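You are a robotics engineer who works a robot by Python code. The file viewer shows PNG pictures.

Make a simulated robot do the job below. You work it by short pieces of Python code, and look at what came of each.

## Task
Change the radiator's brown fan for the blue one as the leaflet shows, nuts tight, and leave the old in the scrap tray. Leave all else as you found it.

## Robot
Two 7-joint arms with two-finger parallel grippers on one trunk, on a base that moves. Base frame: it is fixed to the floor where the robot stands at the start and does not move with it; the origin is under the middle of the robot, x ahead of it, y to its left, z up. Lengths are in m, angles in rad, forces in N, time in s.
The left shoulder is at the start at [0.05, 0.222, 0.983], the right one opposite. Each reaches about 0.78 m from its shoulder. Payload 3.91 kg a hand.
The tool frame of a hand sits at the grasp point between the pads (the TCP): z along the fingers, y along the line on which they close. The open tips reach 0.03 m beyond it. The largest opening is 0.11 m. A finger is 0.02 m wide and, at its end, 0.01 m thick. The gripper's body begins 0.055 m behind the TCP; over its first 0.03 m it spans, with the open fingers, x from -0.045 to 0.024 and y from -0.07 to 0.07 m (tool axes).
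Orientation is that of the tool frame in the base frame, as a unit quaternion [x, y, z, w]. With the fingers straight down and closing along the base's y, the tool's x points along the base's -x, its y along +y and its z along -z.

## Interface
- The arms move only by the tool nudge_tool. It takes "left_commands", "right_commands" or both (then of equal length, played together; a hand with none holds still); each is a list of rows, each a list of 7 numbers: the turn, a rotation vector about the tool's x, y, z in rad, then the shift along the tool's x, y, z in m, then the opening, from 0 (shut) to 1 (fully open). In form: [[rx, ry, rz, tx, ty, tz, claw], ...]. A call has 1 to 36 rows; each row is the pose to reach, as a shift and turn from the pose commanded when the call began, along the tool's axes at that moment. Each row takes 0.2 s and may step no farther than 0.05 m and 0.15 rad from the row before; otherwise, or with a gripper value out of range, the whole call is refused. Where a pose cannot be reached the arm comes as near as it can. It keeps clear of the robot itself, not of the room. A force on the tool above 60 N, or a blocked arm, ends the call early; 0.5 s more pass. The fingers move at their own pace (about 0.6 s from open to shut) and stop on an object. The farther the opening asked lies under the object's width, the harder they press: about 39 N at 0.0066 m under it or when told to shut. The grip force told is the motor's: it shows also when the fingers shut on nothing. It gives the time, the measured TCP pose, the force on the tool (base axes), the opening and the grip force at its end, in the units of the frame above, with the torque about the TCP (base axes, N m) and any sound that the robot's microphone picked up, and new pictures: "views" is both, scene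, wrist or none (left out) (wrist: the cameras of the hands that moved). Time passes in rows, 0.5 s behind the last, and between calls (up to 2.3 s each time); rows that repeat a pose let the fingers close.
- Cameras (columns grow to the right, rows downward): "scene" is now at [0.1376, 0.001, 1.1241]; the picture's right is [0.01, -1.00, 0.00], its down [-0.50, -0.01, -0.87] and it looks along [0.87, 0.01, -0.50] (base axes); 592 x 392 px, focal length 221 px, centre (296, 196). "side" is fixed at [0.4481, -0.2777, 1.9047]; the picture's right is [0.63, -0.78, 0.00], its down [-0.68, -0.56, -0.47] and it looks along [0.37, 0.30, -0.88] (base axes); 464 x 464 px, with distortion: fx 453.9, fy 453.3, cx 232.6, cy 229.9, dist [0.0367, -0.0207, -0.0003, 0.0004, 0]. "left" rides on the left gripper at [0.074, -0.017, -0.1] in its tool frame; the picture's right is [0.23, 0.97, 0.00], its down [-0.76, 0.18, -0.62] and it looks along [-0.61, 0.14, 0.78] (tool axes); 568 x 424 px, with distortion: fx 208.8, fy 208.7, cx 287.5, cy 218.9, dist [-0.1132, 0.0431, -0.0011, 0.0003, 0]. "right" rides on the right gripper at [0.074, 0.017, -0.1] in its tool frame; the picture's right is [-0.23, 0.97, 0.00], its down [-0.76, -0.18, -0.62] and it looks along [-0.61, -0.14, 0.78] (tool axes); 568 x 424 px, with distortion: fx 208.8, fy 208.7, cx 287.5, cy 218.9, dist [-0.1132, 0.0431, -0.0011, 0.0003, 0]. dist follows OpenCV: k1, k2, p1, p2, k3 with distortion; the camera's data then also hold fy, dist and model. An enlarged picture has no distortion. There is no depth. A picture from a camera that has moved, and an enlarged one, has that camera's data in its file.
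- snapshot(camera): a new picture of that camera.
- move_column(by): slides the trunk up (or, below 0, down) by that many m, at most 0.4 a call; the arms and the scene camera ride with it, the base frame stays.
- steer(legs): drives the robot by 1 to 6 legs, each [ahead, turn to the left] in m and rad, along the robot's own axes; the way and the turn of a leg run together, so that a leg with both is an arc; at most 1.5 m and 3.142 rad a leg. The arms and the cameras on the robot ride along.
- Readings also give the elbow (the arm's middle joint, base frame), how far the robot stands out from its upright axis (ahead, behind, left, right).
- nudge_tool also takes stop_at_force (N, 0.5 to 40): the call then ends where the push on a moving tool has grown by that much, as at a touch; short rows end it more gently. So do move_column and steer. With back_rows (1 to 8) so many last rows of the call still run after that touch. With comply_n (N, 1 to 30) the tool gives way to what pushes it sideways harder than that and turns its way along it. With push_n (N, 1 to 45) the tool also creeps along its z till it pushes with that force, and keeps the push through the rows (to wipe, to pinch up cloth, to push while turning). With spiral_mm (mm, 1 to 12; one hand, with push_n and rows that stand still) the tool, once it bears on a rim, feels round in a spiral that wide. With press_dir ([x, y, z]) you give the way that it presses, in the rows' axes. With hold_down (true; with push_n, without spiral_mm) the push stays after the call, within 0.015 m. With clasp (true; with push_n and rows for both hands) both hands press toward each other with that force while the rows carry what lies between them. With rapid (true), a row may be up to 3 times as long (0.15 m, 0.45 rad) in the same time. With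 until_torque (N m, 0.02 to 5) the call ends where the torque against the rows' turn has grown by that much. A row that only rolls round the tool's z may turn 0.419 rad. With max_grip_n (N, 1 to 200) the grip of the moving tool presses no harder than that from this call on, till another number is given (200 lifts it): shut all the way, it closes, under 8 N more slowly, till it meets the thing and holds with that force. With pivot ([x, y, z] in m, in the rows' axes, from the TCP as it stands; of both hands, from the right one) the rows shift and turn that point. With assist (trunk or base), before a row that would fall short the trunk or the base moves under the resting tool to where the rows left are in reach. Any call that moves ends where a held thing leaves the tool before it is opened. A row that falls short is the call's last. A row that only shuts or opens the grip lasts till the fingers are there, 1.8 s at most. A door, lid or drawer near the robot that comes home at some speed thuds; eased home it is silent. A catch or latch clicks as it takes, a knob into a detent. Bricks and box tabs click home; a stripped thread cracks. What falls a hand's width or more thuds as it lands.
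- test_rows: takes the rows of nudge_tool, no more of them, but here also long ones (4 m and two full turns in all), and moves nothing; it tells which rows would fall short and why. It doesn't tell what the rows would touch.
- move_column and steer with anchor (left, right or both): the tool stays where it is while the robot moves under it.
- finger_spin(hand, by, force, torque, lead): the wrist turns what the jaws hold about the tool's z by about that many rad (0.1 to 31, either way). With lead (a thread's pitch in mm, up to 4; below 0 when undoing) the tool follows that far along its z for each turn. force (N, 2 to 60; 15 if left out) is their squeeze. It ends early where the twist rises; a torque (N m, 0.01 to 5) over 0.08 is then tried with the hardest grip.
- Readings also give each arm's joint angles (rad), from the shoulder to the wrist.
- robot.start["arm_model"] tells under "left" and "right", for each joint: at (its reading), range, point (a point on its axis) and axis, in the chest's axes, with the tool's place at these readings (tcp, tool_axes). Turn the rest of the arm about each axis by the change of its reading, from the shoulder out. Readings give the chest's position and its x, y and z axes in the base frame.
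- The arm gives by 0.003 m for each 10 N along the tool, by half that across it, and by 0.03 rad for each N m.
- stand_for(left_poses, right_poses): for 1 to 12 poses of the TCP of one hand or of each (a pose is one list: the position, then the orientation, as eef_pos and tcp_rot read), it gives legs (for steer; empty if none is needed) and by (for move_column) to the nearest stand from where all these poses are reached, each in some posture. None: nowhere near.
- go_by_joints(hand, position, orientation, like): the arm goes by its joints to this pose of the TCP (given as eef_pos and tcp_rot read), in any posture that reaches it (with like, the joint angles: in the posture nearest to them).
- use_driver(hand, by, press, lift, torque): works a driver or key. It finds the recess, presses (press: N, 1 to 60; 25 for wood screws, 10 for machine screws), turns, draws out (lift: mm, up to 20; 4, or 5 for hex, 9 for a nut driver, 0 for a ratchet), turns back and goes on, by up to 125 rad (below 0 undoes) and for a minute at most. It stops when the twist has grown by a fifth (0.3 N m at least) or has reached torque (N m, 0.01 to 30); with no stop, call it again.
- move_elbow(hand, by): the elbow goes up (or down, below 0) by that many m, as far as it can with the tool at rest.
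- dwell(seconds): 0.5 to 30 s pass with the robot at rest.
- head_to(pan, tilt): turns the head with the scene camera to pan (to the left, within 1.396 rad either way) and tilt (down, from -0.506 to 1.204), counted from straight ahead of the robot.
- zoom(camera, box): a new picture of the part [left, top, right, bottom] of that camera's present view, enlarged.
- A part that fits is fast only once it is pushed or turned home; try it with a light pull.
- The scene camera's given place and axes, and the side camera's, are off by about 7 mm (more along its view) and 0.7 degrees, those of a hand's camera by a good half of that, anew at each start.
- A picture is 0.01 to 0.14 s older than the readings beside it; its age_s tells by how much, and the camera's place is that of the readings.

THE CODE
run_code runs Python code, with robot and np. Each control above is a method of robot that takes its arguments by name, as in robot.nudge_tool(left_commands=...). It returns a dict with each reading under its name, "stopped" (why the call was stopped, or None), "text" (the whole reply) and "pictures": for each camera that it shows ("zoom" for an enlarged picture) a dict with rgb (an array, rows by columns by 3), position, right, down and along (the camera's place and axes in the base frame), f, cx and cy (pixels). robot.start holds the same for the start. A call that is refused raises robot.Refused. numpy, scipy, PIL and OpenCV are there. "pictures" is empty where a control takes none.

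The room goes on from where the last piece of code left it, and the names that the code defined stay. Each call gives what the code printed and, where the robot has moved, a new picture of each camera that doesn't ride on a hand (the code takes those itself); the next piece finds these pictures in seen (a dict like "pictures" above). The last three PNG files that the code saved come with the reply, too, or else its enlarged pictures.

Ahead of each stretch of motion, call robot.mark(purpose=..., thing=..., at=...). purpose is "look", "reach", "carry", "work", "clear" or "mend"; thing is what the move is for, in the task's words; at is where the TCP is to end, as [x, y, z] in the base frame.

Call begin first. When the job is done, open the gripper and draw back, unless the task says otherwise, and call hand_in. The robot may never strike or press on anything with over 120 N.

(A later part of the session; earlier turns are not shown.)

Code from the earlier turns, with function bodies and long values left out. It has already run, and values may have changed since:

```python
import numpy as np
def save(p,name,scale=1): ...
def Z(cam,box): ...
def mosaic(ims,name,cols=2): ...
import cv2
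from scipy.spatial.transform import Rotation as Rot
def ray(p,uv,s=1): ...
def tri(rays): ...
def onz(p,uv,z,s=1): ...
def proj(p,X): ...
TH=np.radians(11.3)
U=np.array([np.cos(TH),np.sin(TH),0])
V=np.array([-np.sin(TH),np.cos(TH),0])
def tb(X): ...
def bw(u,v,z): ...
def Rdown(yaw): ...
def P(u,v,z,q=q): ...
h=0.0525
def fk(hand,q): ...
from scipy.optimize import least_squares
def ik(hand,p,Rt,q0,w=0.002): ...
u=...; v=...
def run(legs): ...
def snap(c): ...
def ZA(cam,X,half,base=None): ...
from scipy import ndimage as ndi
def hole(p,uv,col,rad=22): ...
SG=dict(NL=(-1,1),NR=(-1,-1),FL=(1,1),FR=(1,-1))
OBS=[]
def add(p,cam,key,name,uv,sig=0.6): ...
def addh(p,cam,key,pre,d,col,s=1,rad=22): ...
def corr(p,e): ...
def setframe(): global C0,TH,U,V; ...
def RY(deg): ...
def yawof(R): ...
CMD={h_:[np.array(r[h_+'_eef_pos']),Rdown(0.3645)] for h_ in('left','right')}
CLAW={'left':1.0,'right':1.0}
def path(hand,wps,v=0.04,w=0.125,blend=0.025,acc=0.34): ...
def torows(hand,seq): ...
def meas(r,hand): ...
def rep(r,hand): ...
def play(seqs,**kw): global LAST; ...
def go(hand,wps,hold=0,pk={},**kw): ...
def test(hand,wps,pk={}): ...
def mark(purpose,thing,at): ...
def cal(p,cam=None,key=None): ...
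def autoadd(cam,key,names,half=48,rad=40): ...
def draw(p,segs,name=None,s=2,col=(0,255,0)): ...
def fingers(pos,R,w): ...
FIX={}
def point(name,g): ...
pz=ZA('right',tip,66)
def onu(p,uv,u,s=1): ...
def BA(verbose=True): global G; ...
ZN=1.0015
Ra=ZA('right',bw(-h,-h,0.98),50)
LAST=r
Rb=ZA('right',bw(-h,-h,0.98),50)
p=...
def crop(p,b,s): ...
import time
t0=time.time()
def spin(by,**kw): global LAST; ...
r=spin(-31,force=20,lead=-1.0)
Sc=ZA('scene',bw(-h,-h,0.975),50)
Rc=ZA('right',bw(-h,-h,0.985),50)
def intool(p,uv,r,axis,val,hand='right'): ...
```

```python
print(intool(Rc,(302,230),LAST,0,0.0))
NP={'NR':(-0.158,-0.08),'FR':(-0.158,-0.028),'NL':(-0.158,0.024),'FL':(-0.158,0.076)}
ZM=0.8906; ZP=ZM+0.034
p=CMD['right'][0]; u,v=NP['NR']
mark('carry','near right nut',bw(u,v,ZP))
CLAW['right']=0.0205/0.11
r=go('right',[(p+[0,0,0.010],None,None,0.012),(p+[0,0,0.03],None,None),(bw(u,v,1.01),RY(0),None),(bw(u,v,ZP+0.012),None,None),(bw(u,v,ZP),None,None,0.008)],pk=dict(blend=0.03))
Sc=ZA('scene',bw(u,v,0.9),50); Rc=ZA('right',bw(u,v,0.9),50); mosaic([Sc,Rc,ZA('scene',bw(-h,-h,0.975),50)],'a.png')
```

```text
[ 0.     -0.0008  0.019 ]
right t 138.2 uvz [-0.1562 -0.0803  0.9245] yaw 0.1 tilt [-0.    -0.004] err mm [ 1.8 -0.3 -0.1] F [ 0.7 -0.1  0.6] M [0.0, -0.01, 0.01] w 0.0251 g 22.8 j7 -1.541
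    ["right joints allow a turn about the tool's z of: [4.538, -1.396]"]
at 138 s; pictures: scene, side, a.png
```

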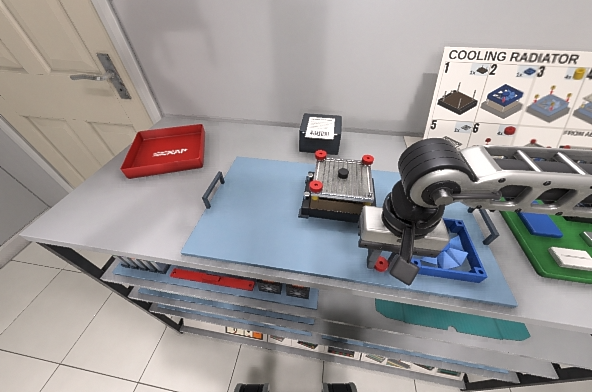

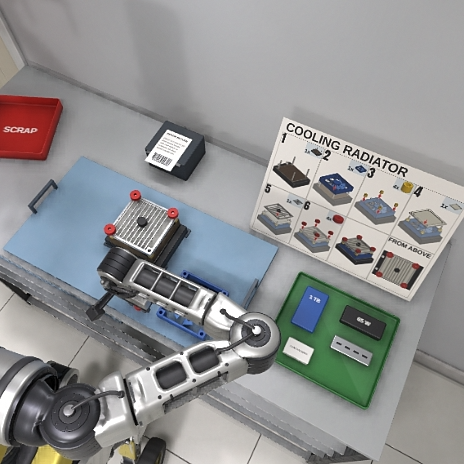

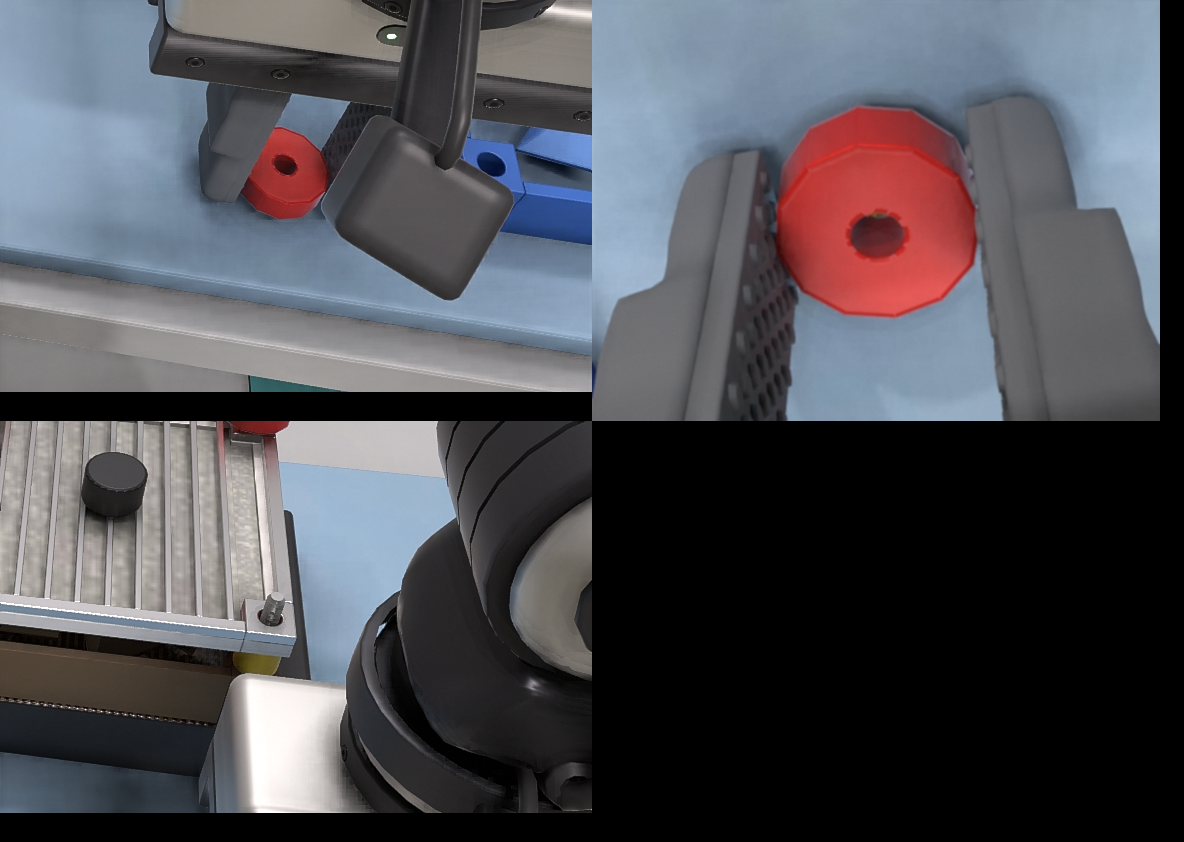

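```python
NSINCE={'right':1,'left':1}
def upd(hand='right',r=None):
    r=r or LAST; p,R=meas(r,hand); NSINCE[hand]+=1; k=max(1/NSINCE[hand],0.3)
    CMD[hand]=[CMD[hand][0]+k*(p-CMD[hand][0]), CMD[hand][1]*Rot.from_rotvec(k*(CMD[hand][1].inv()*R).as_rotvec())]
upd()
def cmask(im,col):
    im=im.astype(float);R,Gc,B=im[...,0],im[...,1],im[...,2]
    if col=='r': return (R>1.75*Gc)&(R>1.65*B)&(R>55)
    if col=='y': return (R>1.9*B)&(Gc>1.55*B)&(Gc>0.66*R)&(R>85)
def fitcyl(p,X,col,rad,hh,key=None,zs=0.001,dirs=None,dbg=None):
    """X: guess of the top centre; fits the silhouette"""
    c=cal(p,key=key); m=cmask(np.asarray(p['rgb']),col); m=ndi.binary_opening(m,iterations=2); lab,n=ndi.label(m)
    a=np.linspace(0,2*np.pi,72,endpoint=False); ring=np.c_[np.cos(a),np.sin(a),0*a]*rad
    def sil(X): return proj(c,np.r_[X+ring,X+ring-[0,0,hh]])
    M=np.zeros(m.shape,np.uint8); cv2.fillConvexPoly(M,cv2.convexHull(sil(X).astype(np.int32)),1)
    k=np.bincount(lab[(M>0)&m]).argmax(); mm=(lab==k)&(ndi.binary_dilation(M,iterations=30)); pts=np.argwhere(mm)[:,::-1]+0.5
    th=np.radians(np.arange(0,360,7.5) if dirs is None else dirs); D=np.c_[np.cos(th),np.sin(th)]; sup=(pts@D.T).max(0)+0.5
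    f=lambda d:np.r_[((sil(X+d)@D.T).max(0)-sup)/3,d[2]/zs]
    s=least_squares(f,np.zeros(3),x_scale=1e-3,loss='soft_l1'); Xf=X+s.x
    if dbg is not None:
        im=np.asarray(p['rgb']).copy(); cv2.polylines(im,[cv2.convexHull((sil(Xf)-.5).round().astype(np.int32))],True,(0,255,0),1); dbg.append(im)
    return Xf,float(np.sqrt(np.mean((s.fun[:-1]*3)**2)))
def off(X,hand='right',r=None):
    pm,Rm=meas(r or LAST,hand); ax=Rm.as_matrix()[:,2]; t=(X[2]-pm[2])/ax[2]; d=X-(pm+t*ax)
    return np.array([d@U,d@V,t])
dbg=[]
for p_ in (Ra,Rb): X,e=fitcyl(p_,point('nNR',G),'r',0.0129,0.010,dbg=dbg); print(tb(X),e)
mosaic(dbg,'b.png')
def stud(k,z): a,b=SG[k]; return bw(a*h,b*h,z)
p=CMD['right'][0].copy(); p[2]-=0.0013
mark('clear','near right nut',p+[0,0,0.03])
c0=CLAW['right']; R0=CMD['right'][1]
r=play({'right':[(p,R0,c0),(p,R0,0.036/0.11),(p,R0,0.036/0.11)]}); PLACED={'NR':p.copy()}
mark('reach','far right nut',stud('FR',ZN))
r=go('right',[(p+[0,0,0.03],None,None),(bw(-0.14,-0.075,1.045),RY(-15),0.038),(stud('FR',1.045),RY(-120),None),(stud('FR',1.02),None,None),(stud('FR',ZN),None,0.036,0.02)])
Rc=ZA('right',stud('FR',0.98),50); dbg=[]; X,e=fitcyl(Rc,stud('FR',0.9815),'r',0.0129,0.010,dbg=dbg); print(tb(X),e,off(X)); mosaic(dbg,'a.png')
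```

```text
[-0.0532 -0.0538  0.9813] 3.7302664393288443
[-0.0545 -0.0536  0.9819] 4.798620681382009
right t 139.1 uvz [-0.1558 -0.0793  0.9255] yaw 0.1 tilt [-0.    -0.002] err mm [1.3 0.9 2.2] F [ 0.7 -0.5  0. ] M [0.02, -0.04, 0.01] w 0.0357 g 0.1 j7 -1.541
    ["right joints allow a turn about the tool's z of: [4.538, -1.396]"]
right t 144.0 uvz [ 0.0513 -0.0518  1.003 ] yaw -120.1 tilt [0.001 0.003] err mm [-1.2  0.7  1.5] F [ 0.1  0.1 -0.2] M [-0.02, -0.01, -0.04] w 0.0358 g 0.1 j7 -0.049
    ["right joints allow a turn about the tool's z of: [2.967, -2.967]"]
[ 0.0532 -0.0506  0.9852] 7.599412267998419 [0.0019 0.0012 0.0178]
at 144 s; pictures: scene, side, b.png, a.png
```

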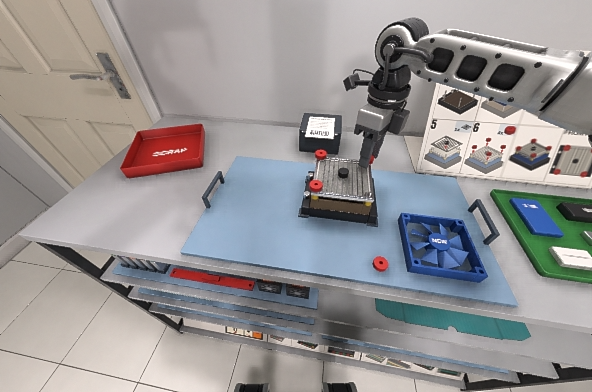

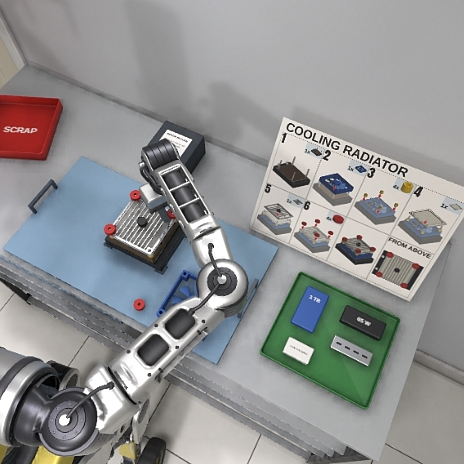

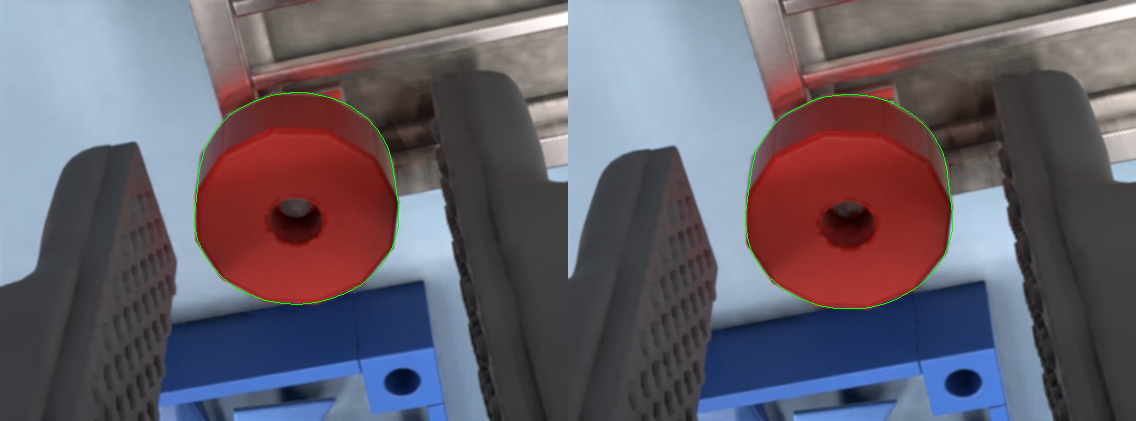

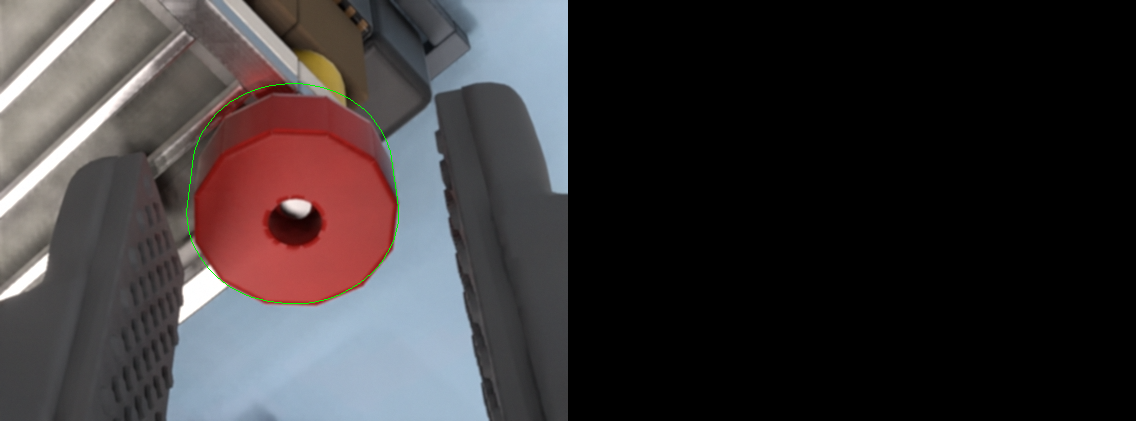

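```python
LOW=np.arange(0,181,7.5)
def nutoff(X0,dbg=None):
    Rc=ZA('right',X0,50); X,e=fitcyl(Rc,X0,'r',0.0129,0.010,zs=0.0003,dirs=LOW,dbg=dbg); o=off(X); print('nut at',tb(X),'fit',round(e,1),'off mm',(o*1000).round(1)); return o,X
dbg=[]; o,X=nutoff(stud('FR',0.9815),dbg); print(off(onz(cal(Rc),(295,222),0.9815)))
upd()
def undo():
    tot=0
    for i in range(4):
        r=spin(-31,force=30 if i==0 else 20,lead=-1.0,**(dict(torque=1.0) if i==0 else {}))
        if r['stopped'] or 'stopped:' in r['text']: break
    return r
if np.hypot(o[0],o[1])<0.0016:
    mark('work','far right nut',stud('FR',ZN+0.009)); r=undo()
    Sc=ZA('scene',stud('FR',0.975),50); Rc=ZA('right',stud('FR',0.99),50); dbg+=[Sc,Rc]
mosaic(dbg,'a.png')
```

```text
nut at [ 0.0513 -0.0531  0.9815] fit 0.9 off mm [-0.  -1.3 21.5]
[ 0.0001 -0.0011  0.0215]
right t 215.6 uvz [ 0.0527 -0.0531  1.0068] yaw 30.1 tilt [-0.012  0.012] err mm [0. 0. 0.] F [ 0.8 -1.4 -0.5] M [0.01, 0.01, 0.02] w 0.0381 g 0.0 j7 -2.681
    ['fingers rolled: -18.326', 'strokes: 7']
right t 255.3 uvz [ 0.053  -0.052   1.0133] yaw 20.1 tilt [-0.012 -0.005] err mm [0. 0. 0.] F [ 0.1 -0.  -0.4] M [0.01, 0.02, 0.0] w 0.0235 g 17.5 j7 -2.51
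    ['fingers rolled: -9.25', 'strokes: 4', 'stopped: it has come off its thread and is still held']
at 255 s; pictures: scene, side, a.png
```

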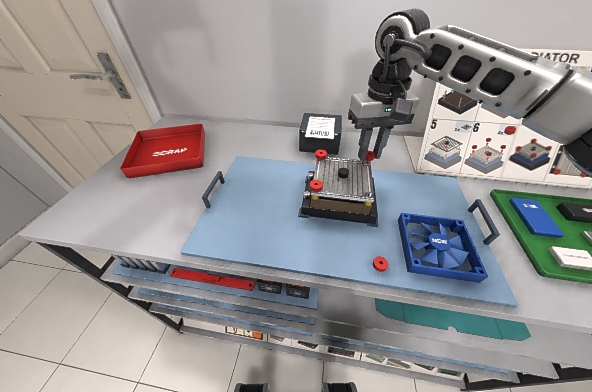

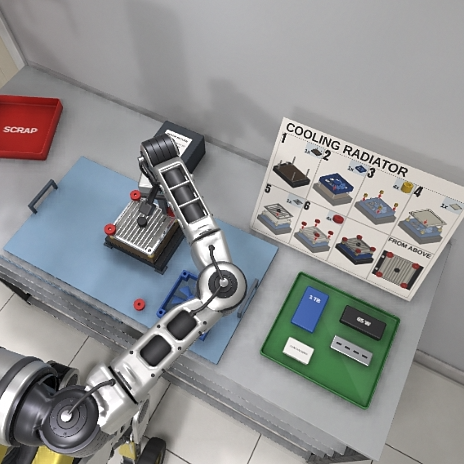

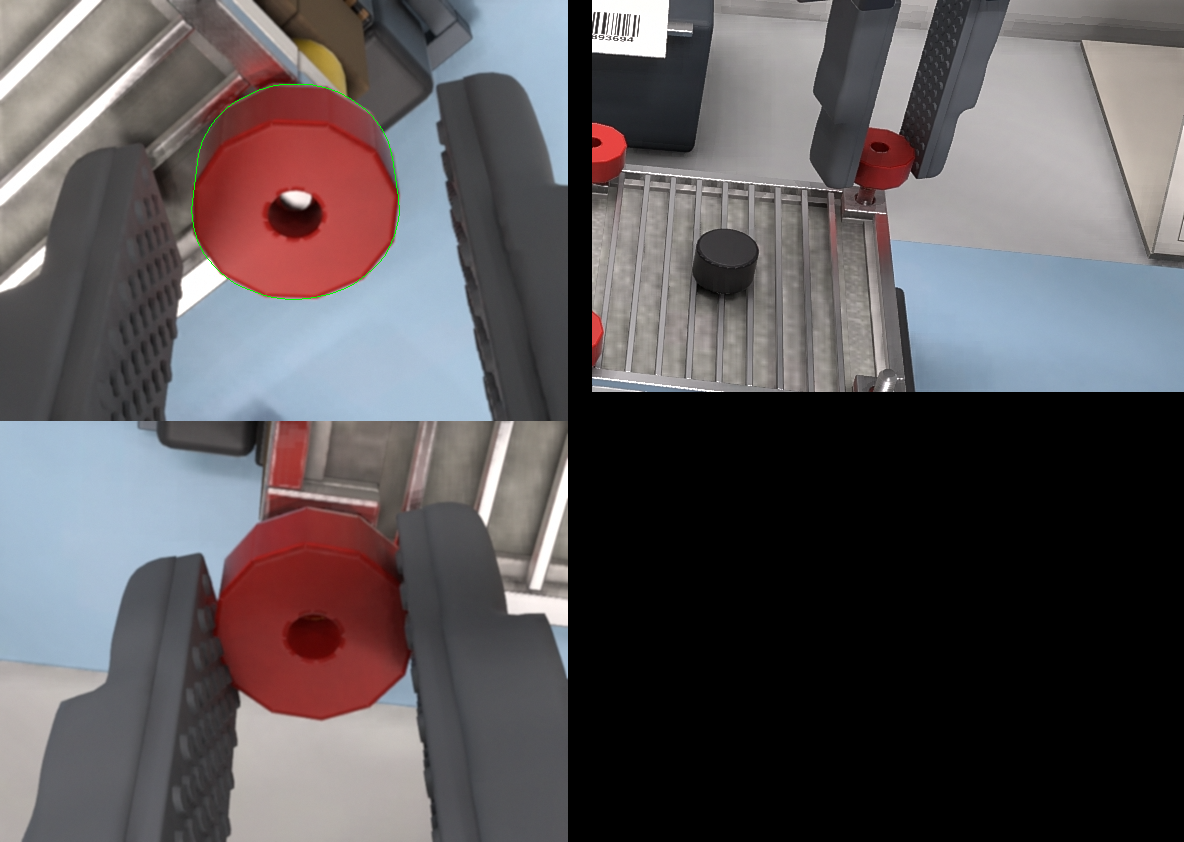

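```python
def heldnut():
    pm,Rm=meas(LAST,'right'); X0=pm+Rm.apply([0,0,0.0205]); Rc=ZA('right',X0,50); best=None
    for z in np.arange(0.016,0.026,0.00025):
        X,e=fitcyl(Rc,pm+Rm.apply([0,0,z]),'r',0.0129,0.010,zs=0.00005,dirs=np.arange(30,151,7.5)) if z in (0.016,) else (None,None)
        break
    t=Rm.inv().apply(X-pm); c=Rm.inv().apply(cal(Rc)['position']-pm); t=c+(t-c)*(0-c[0])/(t[0]-c[0]); print('nut in tool',t); return t
def parknut(k):
    t=heldnut(); zz=float(np.clip(t[2],0.018,0.023)); NSINCE['right']=1
    p=CMD['right'][0]; u,v=NP[k]; zp=ZM+0.014+zz-0.0005
    mark('carry',NAME[k]+' nut',bw(u,v,zp)); CLAW['right']=0.020/0.11
    r=go('right',[(p+[0,0,0.008],None,None,0.012),(np.r_[p[:2],1.045],None,None),(bw(u,v,1.035),RY(0),None),(bw(u,v,zp+0.012),None,None),(bw(u,v,zp),None,None,0.008)],pk=dict(blend=0.03))
    upd(); PLACED[k]=CMD['right'][0].copy(); return r
def release(w):
    p,R0=CMD['right']; return [(p,R0,w/0.11)]*2
def chain(hand,pre,wps,**pk):
    """rows 'pre' followed by a path from their end"""
    sv=(CMD[hand],CLAW[hand]); CMD[hand]=[pre[-1][0],pre[-1][1]]; CLAW[hand]=pre[-1][2]
    s=path(hand,wps,**pk); CMD[hand],CLAW[hand]=sv; return list(pre)+s
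def tonut(k,yaw=-120):
    p=CMD['right'][0]; q=tb(p); mark('reach',NAME[k]+' nut',stud(k,ZN))
    r=play({'right':chain('right',release(0.036),[(p+[0,0,0.03],None,None),(bw(q[0]+0.012,q[1],1.045),RY(-15),0.038),(stud(k,1.045),RY(yaw),None),(stud(k,1.02),None,None),(stud(k,ZN),None,0.036,0.02)])})
    upd(); return r
NAME=dict(NR='near right',FR='far right',NL='near left',FL='far left')
r=parknut('FR'); dbg=[ZA('right',bw(*NP['FR'],0.9),50)]
if not r['stopped'] and r['right_gripper_width']>0.022:
    r=tonut('NL'); o,X=nutoff(stud('NL',0.9815),dbg)
    if np.hypot(o[0],o[1])<0.0016 and not r['stopped']:
        mark('work','near left nut',stud('NL',ZN+0.009)); r=undo()
        dbg+=[ZA('scene',stud('NL',0.975),50),ZA('right',stud('NL',0.99),50)]
mosaic(dbg,'a.png')
```

```text
nut in tool [0.     0.0015 0.0227]
right t 258.3 uvz [-0.1593 -0.0305  0.9276] yaw 0.4 tilt [-0.002  0.   ] err mm [-1.3 -2.5  0.8] F [-0.5  0.4  0.4] M [-0.02, 0.04, -0.04] w 0.0234 g 19.2 j7 -1.435
    ["right joints allow a turn about the tool's z of: [4.538, -1.571]"]
right t 264.0 uvz [-0.0532  0.0525  0.9996] yaw -119.9 tilt [-0.    -0.004] err mm [-0.7  0.  -1.9] F [-0.5  0.2  0.1] M [0.0, 0.0, 0.0] w 0.0364 g 0.2 j7 0.396
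    ["right joints allow a turn about the tool's z of: [2.618, -3.316]"]
nut at [-0.0532  0.0525  0.9815] fit 1.1 off mm [ 0.1  0.  18.1]
right t 334.9 uvz [-0.0524  0.0526  1.0027] yaw 49.8 tilt [ 0.011 -0.002] err mm [0. 0. 0.] F [0.9 0.5 0. ] M [-0.02, 0.04, 0.01] w 0.0385 g 0.1 j7 -2.555
    ['fingers rolled: -18.675', 'strokes: 7']
right t 374.6 uvz [-0.052   0.0519  1.0097] yaw 50.0 tilt [0.004 0.012] err mm [0. 0. 0.] F [ 0.5 -0.5  0.6] M [0.01, 0.0, -0.02] w 0.0235 g 17.9 j7 -2.567
    ['fingers rolled: -9.425', 'strokes: 4', 'stopped: it has come off its thread and is still held']
at 375 s; pictures: scene, side, a.png
```

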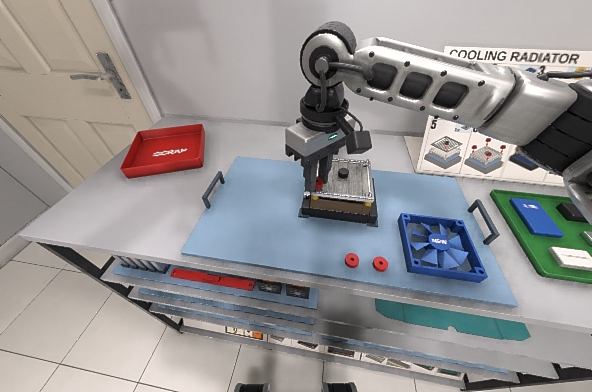

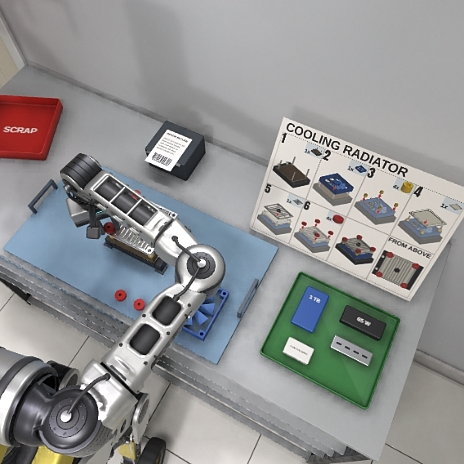

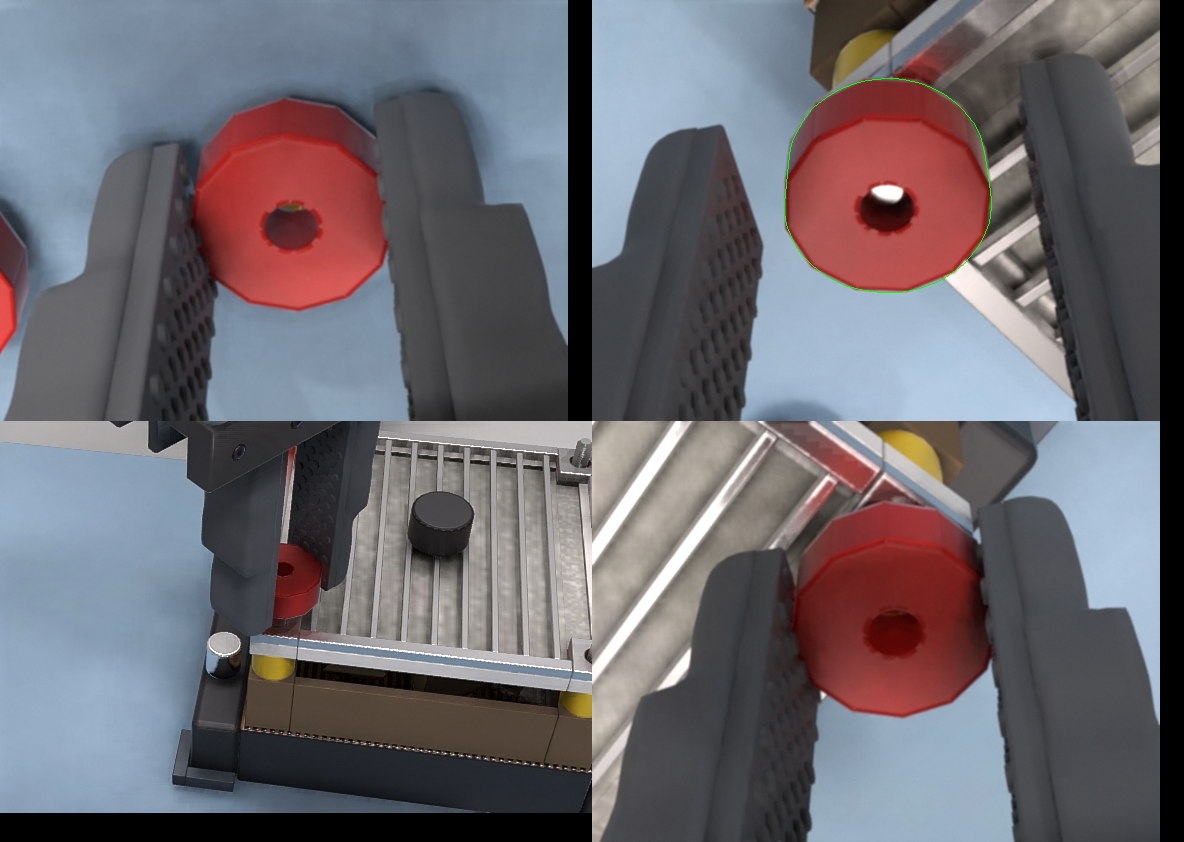

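```python
r=parknut('NL'); dbg=[ZA('right',bw(*NP['NL'],0.9),50)]
if not r['stopped'] and r['right_gripper_width']>0.022:
    r=tonut('FL'); print(r['right_joint angles']); o,X=nutoff(stud('FL',0.9815),dbg)
    if np.hypot(o[0],o[1])<0.0016 and not r['stopped']:
        mark('work','far left nut',stud('FL',ZN+0.009)); r=undo()
        dbg+=[ZA('scene',stud('FL',0.975),50),ZA('right',stud('FL',0.99),50)]
mosaic(dbg,'a.png')
```

```text
nut in tool [0.     0.0011 0.019 ]
right t 377.9 uvz [-0.1598  0.0253  0.9246] yaw -0.1 tilt [ 0.002 -0.   ] err mm [-1.8  1.3  1.5] F [-0.2 -1.1  3.5] M [-0.02, -0.02, 0.0] w 0.0235 g 18.7 j7 -1.353
    ["right joints allow a turn about the tool's z of: [4.363, -1.571]"]
right t 383.9 uvz [0.0518 0.0542 1.0022] yaw -120.0 tilt [-0.004  0.   ] err mm [-0.7  1.7  0.7] F [ 1.2 -0.5 -0.2] M [-0.02, 0.0, 0.0] w 0.0362 g 0.0 j7 0.007
    ["right joints allow a turn about the tool's z of: [2.967, -2.967]"]
[1.637, 0.23, -1.569, 1.107, -1.517, 1.616, 0.007]
nut at [0.0515 0.0505 0.9815] fit 1.0 off mm [-0.2 -3.7 20.7]
at 384 s; pictures: scene, side, a.png
```

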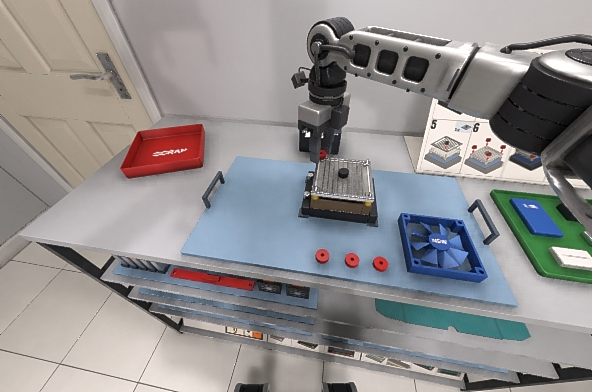

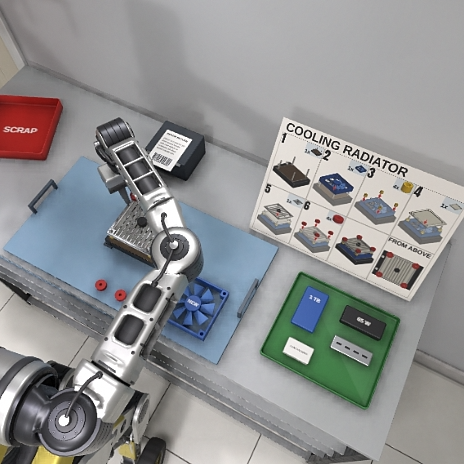

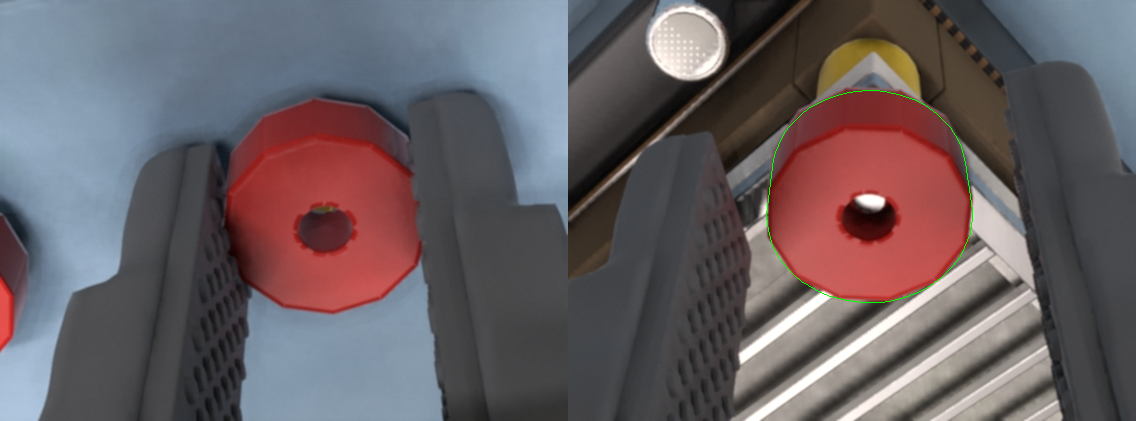

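```python
Rc=ZA('right',stud('FL',0.98),50); X,e=fitcyl(Rc,stud('FL',0.9815),'r',0.0129,0.010,zs=0.01,dirs=LOW); print(tb(X),e,off(X))
for p_ in (Ra,): X_,e=fitcyl(p_,stud('NR',0.9815),'r',0.0129,0.010,zs=0.01,dirs=LOW); print(tb(X_),e)
pm,Rm=meas(LAST,'right'); Sc=ZA('scene',stud('FL',0.98),50)
def circ(X,r_,n=37): a=np.linspace(0,2*np.pi,n); return X+np.c_[np.cos(a),np.sin(a),0*a]*r_
draw(cal(Sc),fingers(pm,Rm,0.0362)+[circ(stud('FL',0.9815),0.013),circ(stud('FR',0.9775),0.0025),circ(stud('NL',0.9775),0.0025),circ(stud('NR',0.9775),0.0025),circ(bw(0,0,0.9795),0.011)],'a.png',3)
```

```text
[0.0521 0.0512 0.9826] 0.8777238118704247 [ 0.0005 -0.003   0.0196]
[-0.0534 -0.0547  0.9802] 0.8606310700889606
at 384 s; pictures: a.png
```

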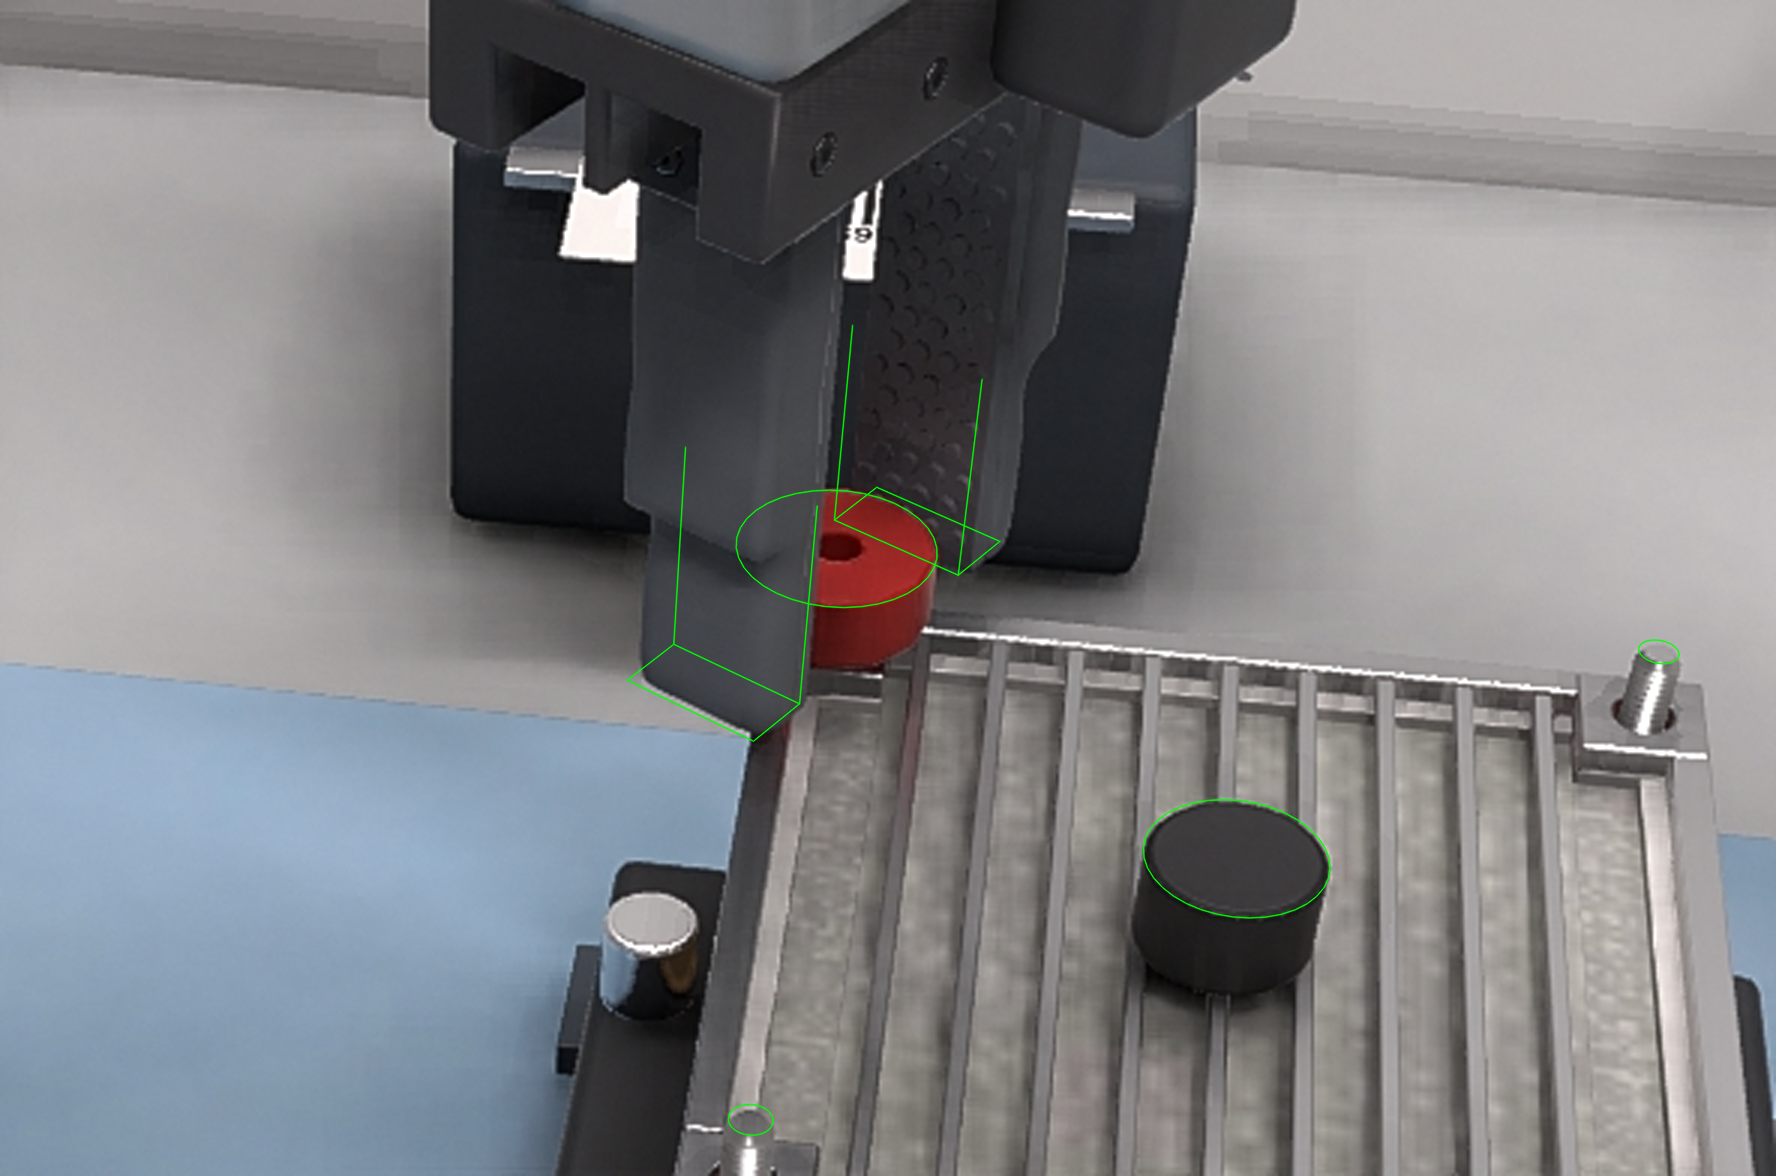

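```python
def camintool(p,r,hand='right'):
    pm,Rm=meas(r,hand); return Rm.inv().apply(p['position']-pm),Rm.inv().apply(np.array([p['right'],p['down'],p['along']]))
print(camintool(Rc,LAST)); print(camintool(robot.start['pictures']['right'],robot.start)); print(camintool(robot.start['pictures']['left'],robot.start,'left')); print(camintool(snap('left'),LAST,'left'))
print(camintool(pz,dict(right_eef_pos=FIX['t3']-Rm.apply([0,0,0])*0,right_tcp_rot=RY(-90).as_quat())))
```

```text
(array([ 0.0734,  0.0196, -0.1008]), array([[-0.2288,  0.9735, -0.0001],
       [-0.7615, -0.179 , -0.623 ],
       [-0.6066, -0.1426,  0.7822]]))
(array([ 0.0732,  0.0178, -0.1007]), array([[-0.2277,  0.9738, -0.0013],
       [-0.7618, -0.179 , -0.6224],
       [-0.6065, -0.1407,  0.7827]]))
(array([ 0.0722, -0.0175, -0.1009]), array([[ 0.2269,  0.9739,  0.0003],
       [-0.7617,  0.1777, -0.623 ],
       [-0.6067,  0.1411,  0.7822]]))
(array([ 0.0733, -0.0195, -0.0992]), array([[ 0.2282,  0.9736,  0.0011],
       [-0.7607,  0.179 , -0.6239],
       [-0.6076,  0.1416,  0.7816]]))
(array([ 0.0736,  0.0498, -0.129 ]), array([[-0.2295,  0.9734,  0.0026],
       [-0.7631, -0.1782, -0.6214],
       [-0.6042, -0.1447,  0.7836]]))
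at 384 s; pictures: none, as the robot has not moved
```

```python
def orth(M): a,_,b=np.linalg.svd(np.array(M,float)); return a@b
MOUNT={'right':(np.array([0.074,0.017,-0.1]),orth([[-0.228,0.9737,0],[-0.7616,-0.1783,-0.623],[-0.6066,-0.142,0.7822]])),
       'left':(np.array([0.074,-0.017,-0.1]),orth([[0.228,0.9737,0],[-0.7616,0.1783,-0.623],[-0.6066,0.142,0.7822]]))}
def attool(p,pos=np.zeros(3),R=Rot.identity(),hand='right'):
    q=dict(p); mp,ma=MOUNT[hand]; q['position']=pos+R.apply(mp); q['right'],q['down'],q['along']=R.apply(ma); q['cam']=hand; return q
def toolfromcam(p,hand='right'):
    mp,ma=MOUNT[hand]; R=Rot.from_matrix(orth([p['right'],p['down'],p['along']]).T@ma); return np.array(p['position'])-R.apply(mp),R
def fused(hand='right',r=None):
    p1,R1_=meas(r or LAST,hand); p2,R2_=toolfromcam(snap(hand),hand)
    return (p1+p2)/2,R1_*Rot.from_rotvec(0.5*(R1_.inv()*R2_).as_rotvec())
OBS[:]=[o for o in OBS if o[3] not in('t1','t2','t3')]
FIX['t1']=np.array([0.01,-0.0233,0.0297]); FIX['t2']=np.array([0.01,0.0233,0.0297])
pzt=attool(pz); add(pzt,'right','tool','t1',(293/2,342/2),2.0); add(pzt,'right','tool','t2',(847/2,233/2),2.0)
BA(); 
Rt=attool(Rc); I=Rot.identity()
a=draw(cal(Rt),fingers(np.zeros(3),I,0.0362),'a.png',2); b=draw(cal(pzt),fingers(np.zeros(3),I,0.0452),'b.png',2)
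print(tb([G['cx'],G['cy'],G['zn']]),G['th']-TH)
def fitcyl_tool(p,z0,col,rad,hh,zs=0.001,dirs=LOW,dbg=None,hand='right',xy=(0,0)):
    Rd=Rot.from_quat([0,1,0,0]); q=attool(p,np.zeros(3),Rd,hand); X,e=fitcyl(q,Rd.apply([xy[0],xy[1],z0]),col,rad,hh,zs=zs,dirs=dirs,dbg=dbg); return Rd.inv().apply(X),e
for p_ in (Ra,Rb,Rc): print(fitcyl_tool(p_,0.02,'r',0.0129,0.01,zs=0.01),fitcyl_tool(p_,0.02,'r',0.0129,0.01,zs=0.0002))
print(tb(fused()[0]))
```

```text
{'cx': (0.7143, 0.0006), 'cy': (0.2097, 0.0006), 'th': (0.1905, 0.002), 'zn': (0.9805, 0.001), 'hp': (0.0526, 0.0001), 'fx': (0.6521, 0.0007), 'fy': (0.0039, 0.0007), 'fth': (0.1908, 0.0021), 'zf': (0.9146, 0.0011)}
left [ 0.0003 -0.0011  0.0029  0.0005  0.0029  0.0025] [0.0016 0.0019 0.0021 0.0031 0.0029 0.0028]
right [-0.0025  0.0004 -0.0022 -0.0003  0.0051 -0.0091] [0.0004 0.0004 0.001  0.0017 0.002  0.0019]
scene [ 0.0037  0.0021 -0.0026 -0.0051  0.003   0.0082] [0.001  0.0011 0.001  0.0012 0.0018 0.0015]
side [-0.0005  0.0026  0.002  -0.0034  0.0014  0.0051] [0.0034 0.0034 0.002  0.0032 0.0032 0.0021]
rms 0.23436298313165338 []
[-0.0002  0.      0.9805] 0.00030889291861094237
(array([-0.0024, -0.0009,  0.0233]), 0.8681807457894238) (array([ 0.0001, -0.0003,  0.0201]), 1.6815128718979595)
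(array([-0.0022, -0.0006,  0.0228]), 0.9714965374088985) (array([-0.0001, -0.0002,  0.02  ]), 1.5745474360314304)
(array([-0.0017, -0.0008,  0.0214]), 0.8812706839570638) (array([-0.0006, -0.0006,  0.02  ]), 1.0709968254075732)
[0.0527 0.0533 1.0026]
at 384 s; pictures: a.png, b.png
```

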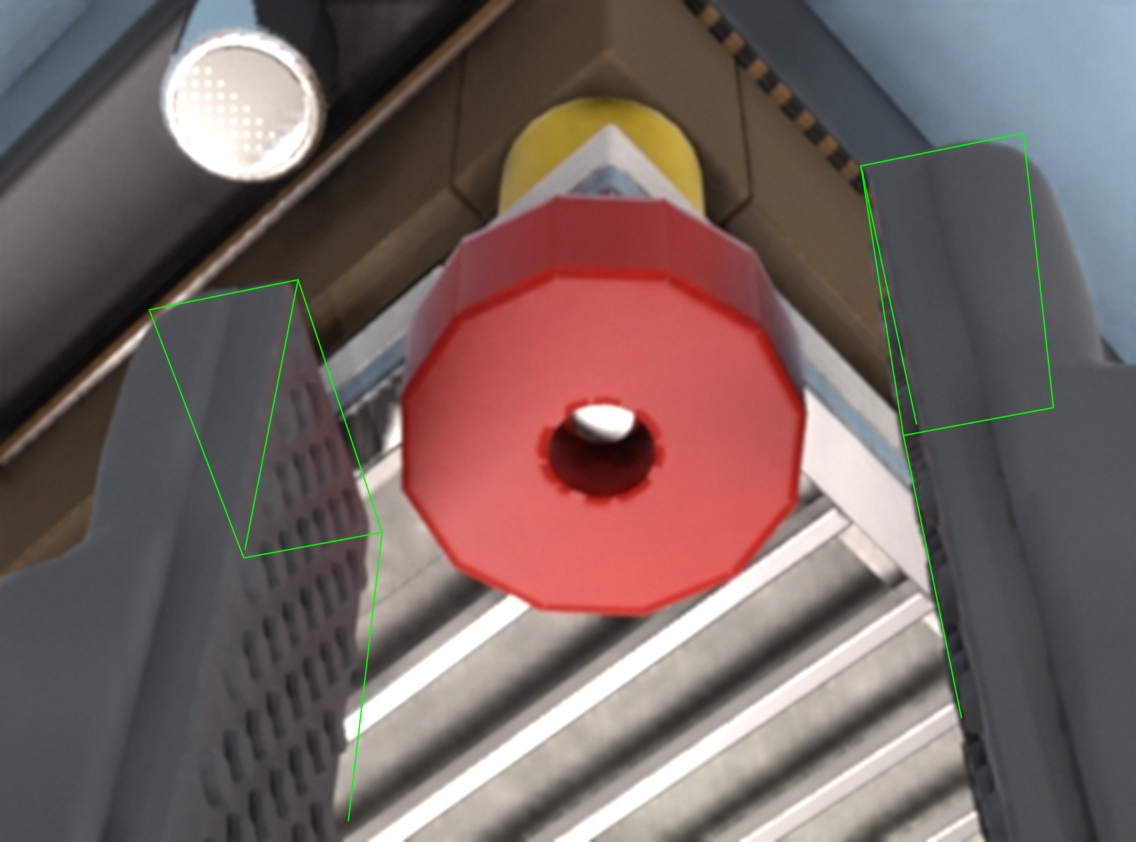

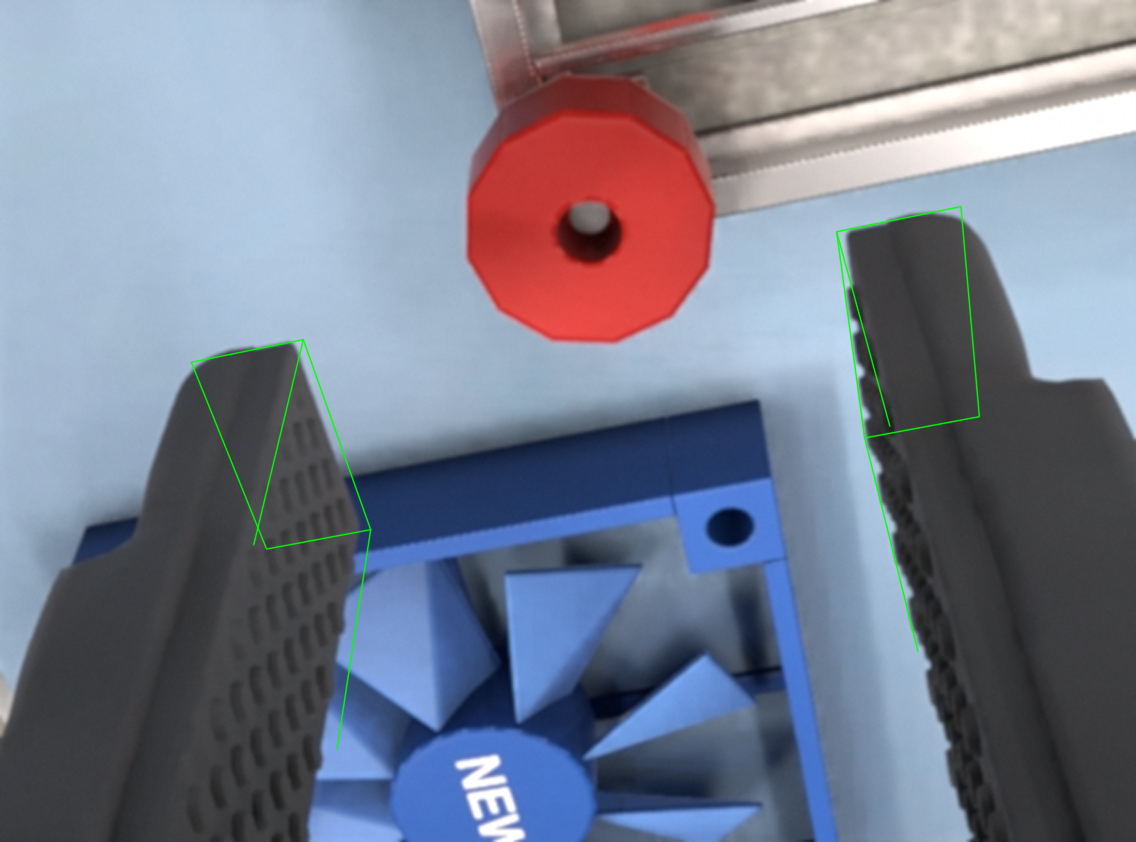

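```python
def WZ(X_tool,half=50,hand='right'):
    uv=proj(cal(attool({'f':208.8,'fy':208.7,'cx':287.5,'cy':218.9,'dist':np.array([-0.1132,0.0431,-0.0011,0.0003,0])},hand=hand)),np.array(X_tool,float))[0]
    hw=half;hh=half*424/568;u=np.clip(uv[0],hw,568-hw);v=np.clip(uv[1],hh,424-hh)
    p=Z(hand,[int(round(u-hw)),int(round(v-hh)),int(round(u+hw)),int(round(v+hh))]); p['cam']=hand; return p
def heldnut():
    p=WZ([0,0,0.022]); t,e=fitcyl_tool(p,0.02,'r',0.0129,0.01,zs=0.00005,dirs=np.arange(30,151,7.5))
    c=cal(attool(p))['position']; print('nut at z=.02:',t,e); t=c+(t-c)*(0-c[0])/(t[0]-c[0]); print('nut in tool',t); return t
mark('work','far left nut',stud('FL',ZN+0.009)); r=undo()
dbg=[ZA('scene',stud('FL',0.975),50),WZ([0,0,0.022])]
if 'still held' in r['text']:
    r=parknut('FL'); dbg.append(WZ([0,0,0.022]))
mosaic(dbg,'a.png')
save(ZA('scene',bw(0,0,0.96),60),'b.png',2)
```

```text
right t 454.9 uvz [0.0523 0.0548 1.0035] yaw 29.6 tilt [0.013 0.004] err mm [0. 0. 0.] F [ 0.7  0.4 -0.5] M [-0.03, 0.03, -0.02] w 0.0385 g 0.1 j7 -2.592
    ['fingers rolled: -18.326', 'strokes: 7']
right t 494.3 uvz [0.0515 0.0516 1.0103] yaw 29.9 tilt [0.01  0.014] err mm [0. 0. 0.] F [-0.8  0.2 -0.3] M [0.02, -0.01, -0.01] w 0.0236 g 17.8 j7 -2.594
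    ['fingers rolled: -9.425', 'strokes: 4', 'stopped: it has come off its thread and is still held']
nut at z=.02: [-0.001  -0.0004  0.02  ] 0.9013697322262937
nut in tool [ 0.     -0.0001  0.0183]
right t 497.3 uvz [-0.1583  0.0763  0.9249] yaw 0.4 tilt [-0.004  0.002] err mm [-0.3  0.3  2.5] F [-0.4 -0.9  2.3] M [0.01, 0.0, -0.02] w 0.0236 g 18.0 j7 -1.335
    ["right joints allow a turn about the tool's z of: [4.363, -1.571]"]
at 497 s; pictures: scene, side, a.png, b.png
```

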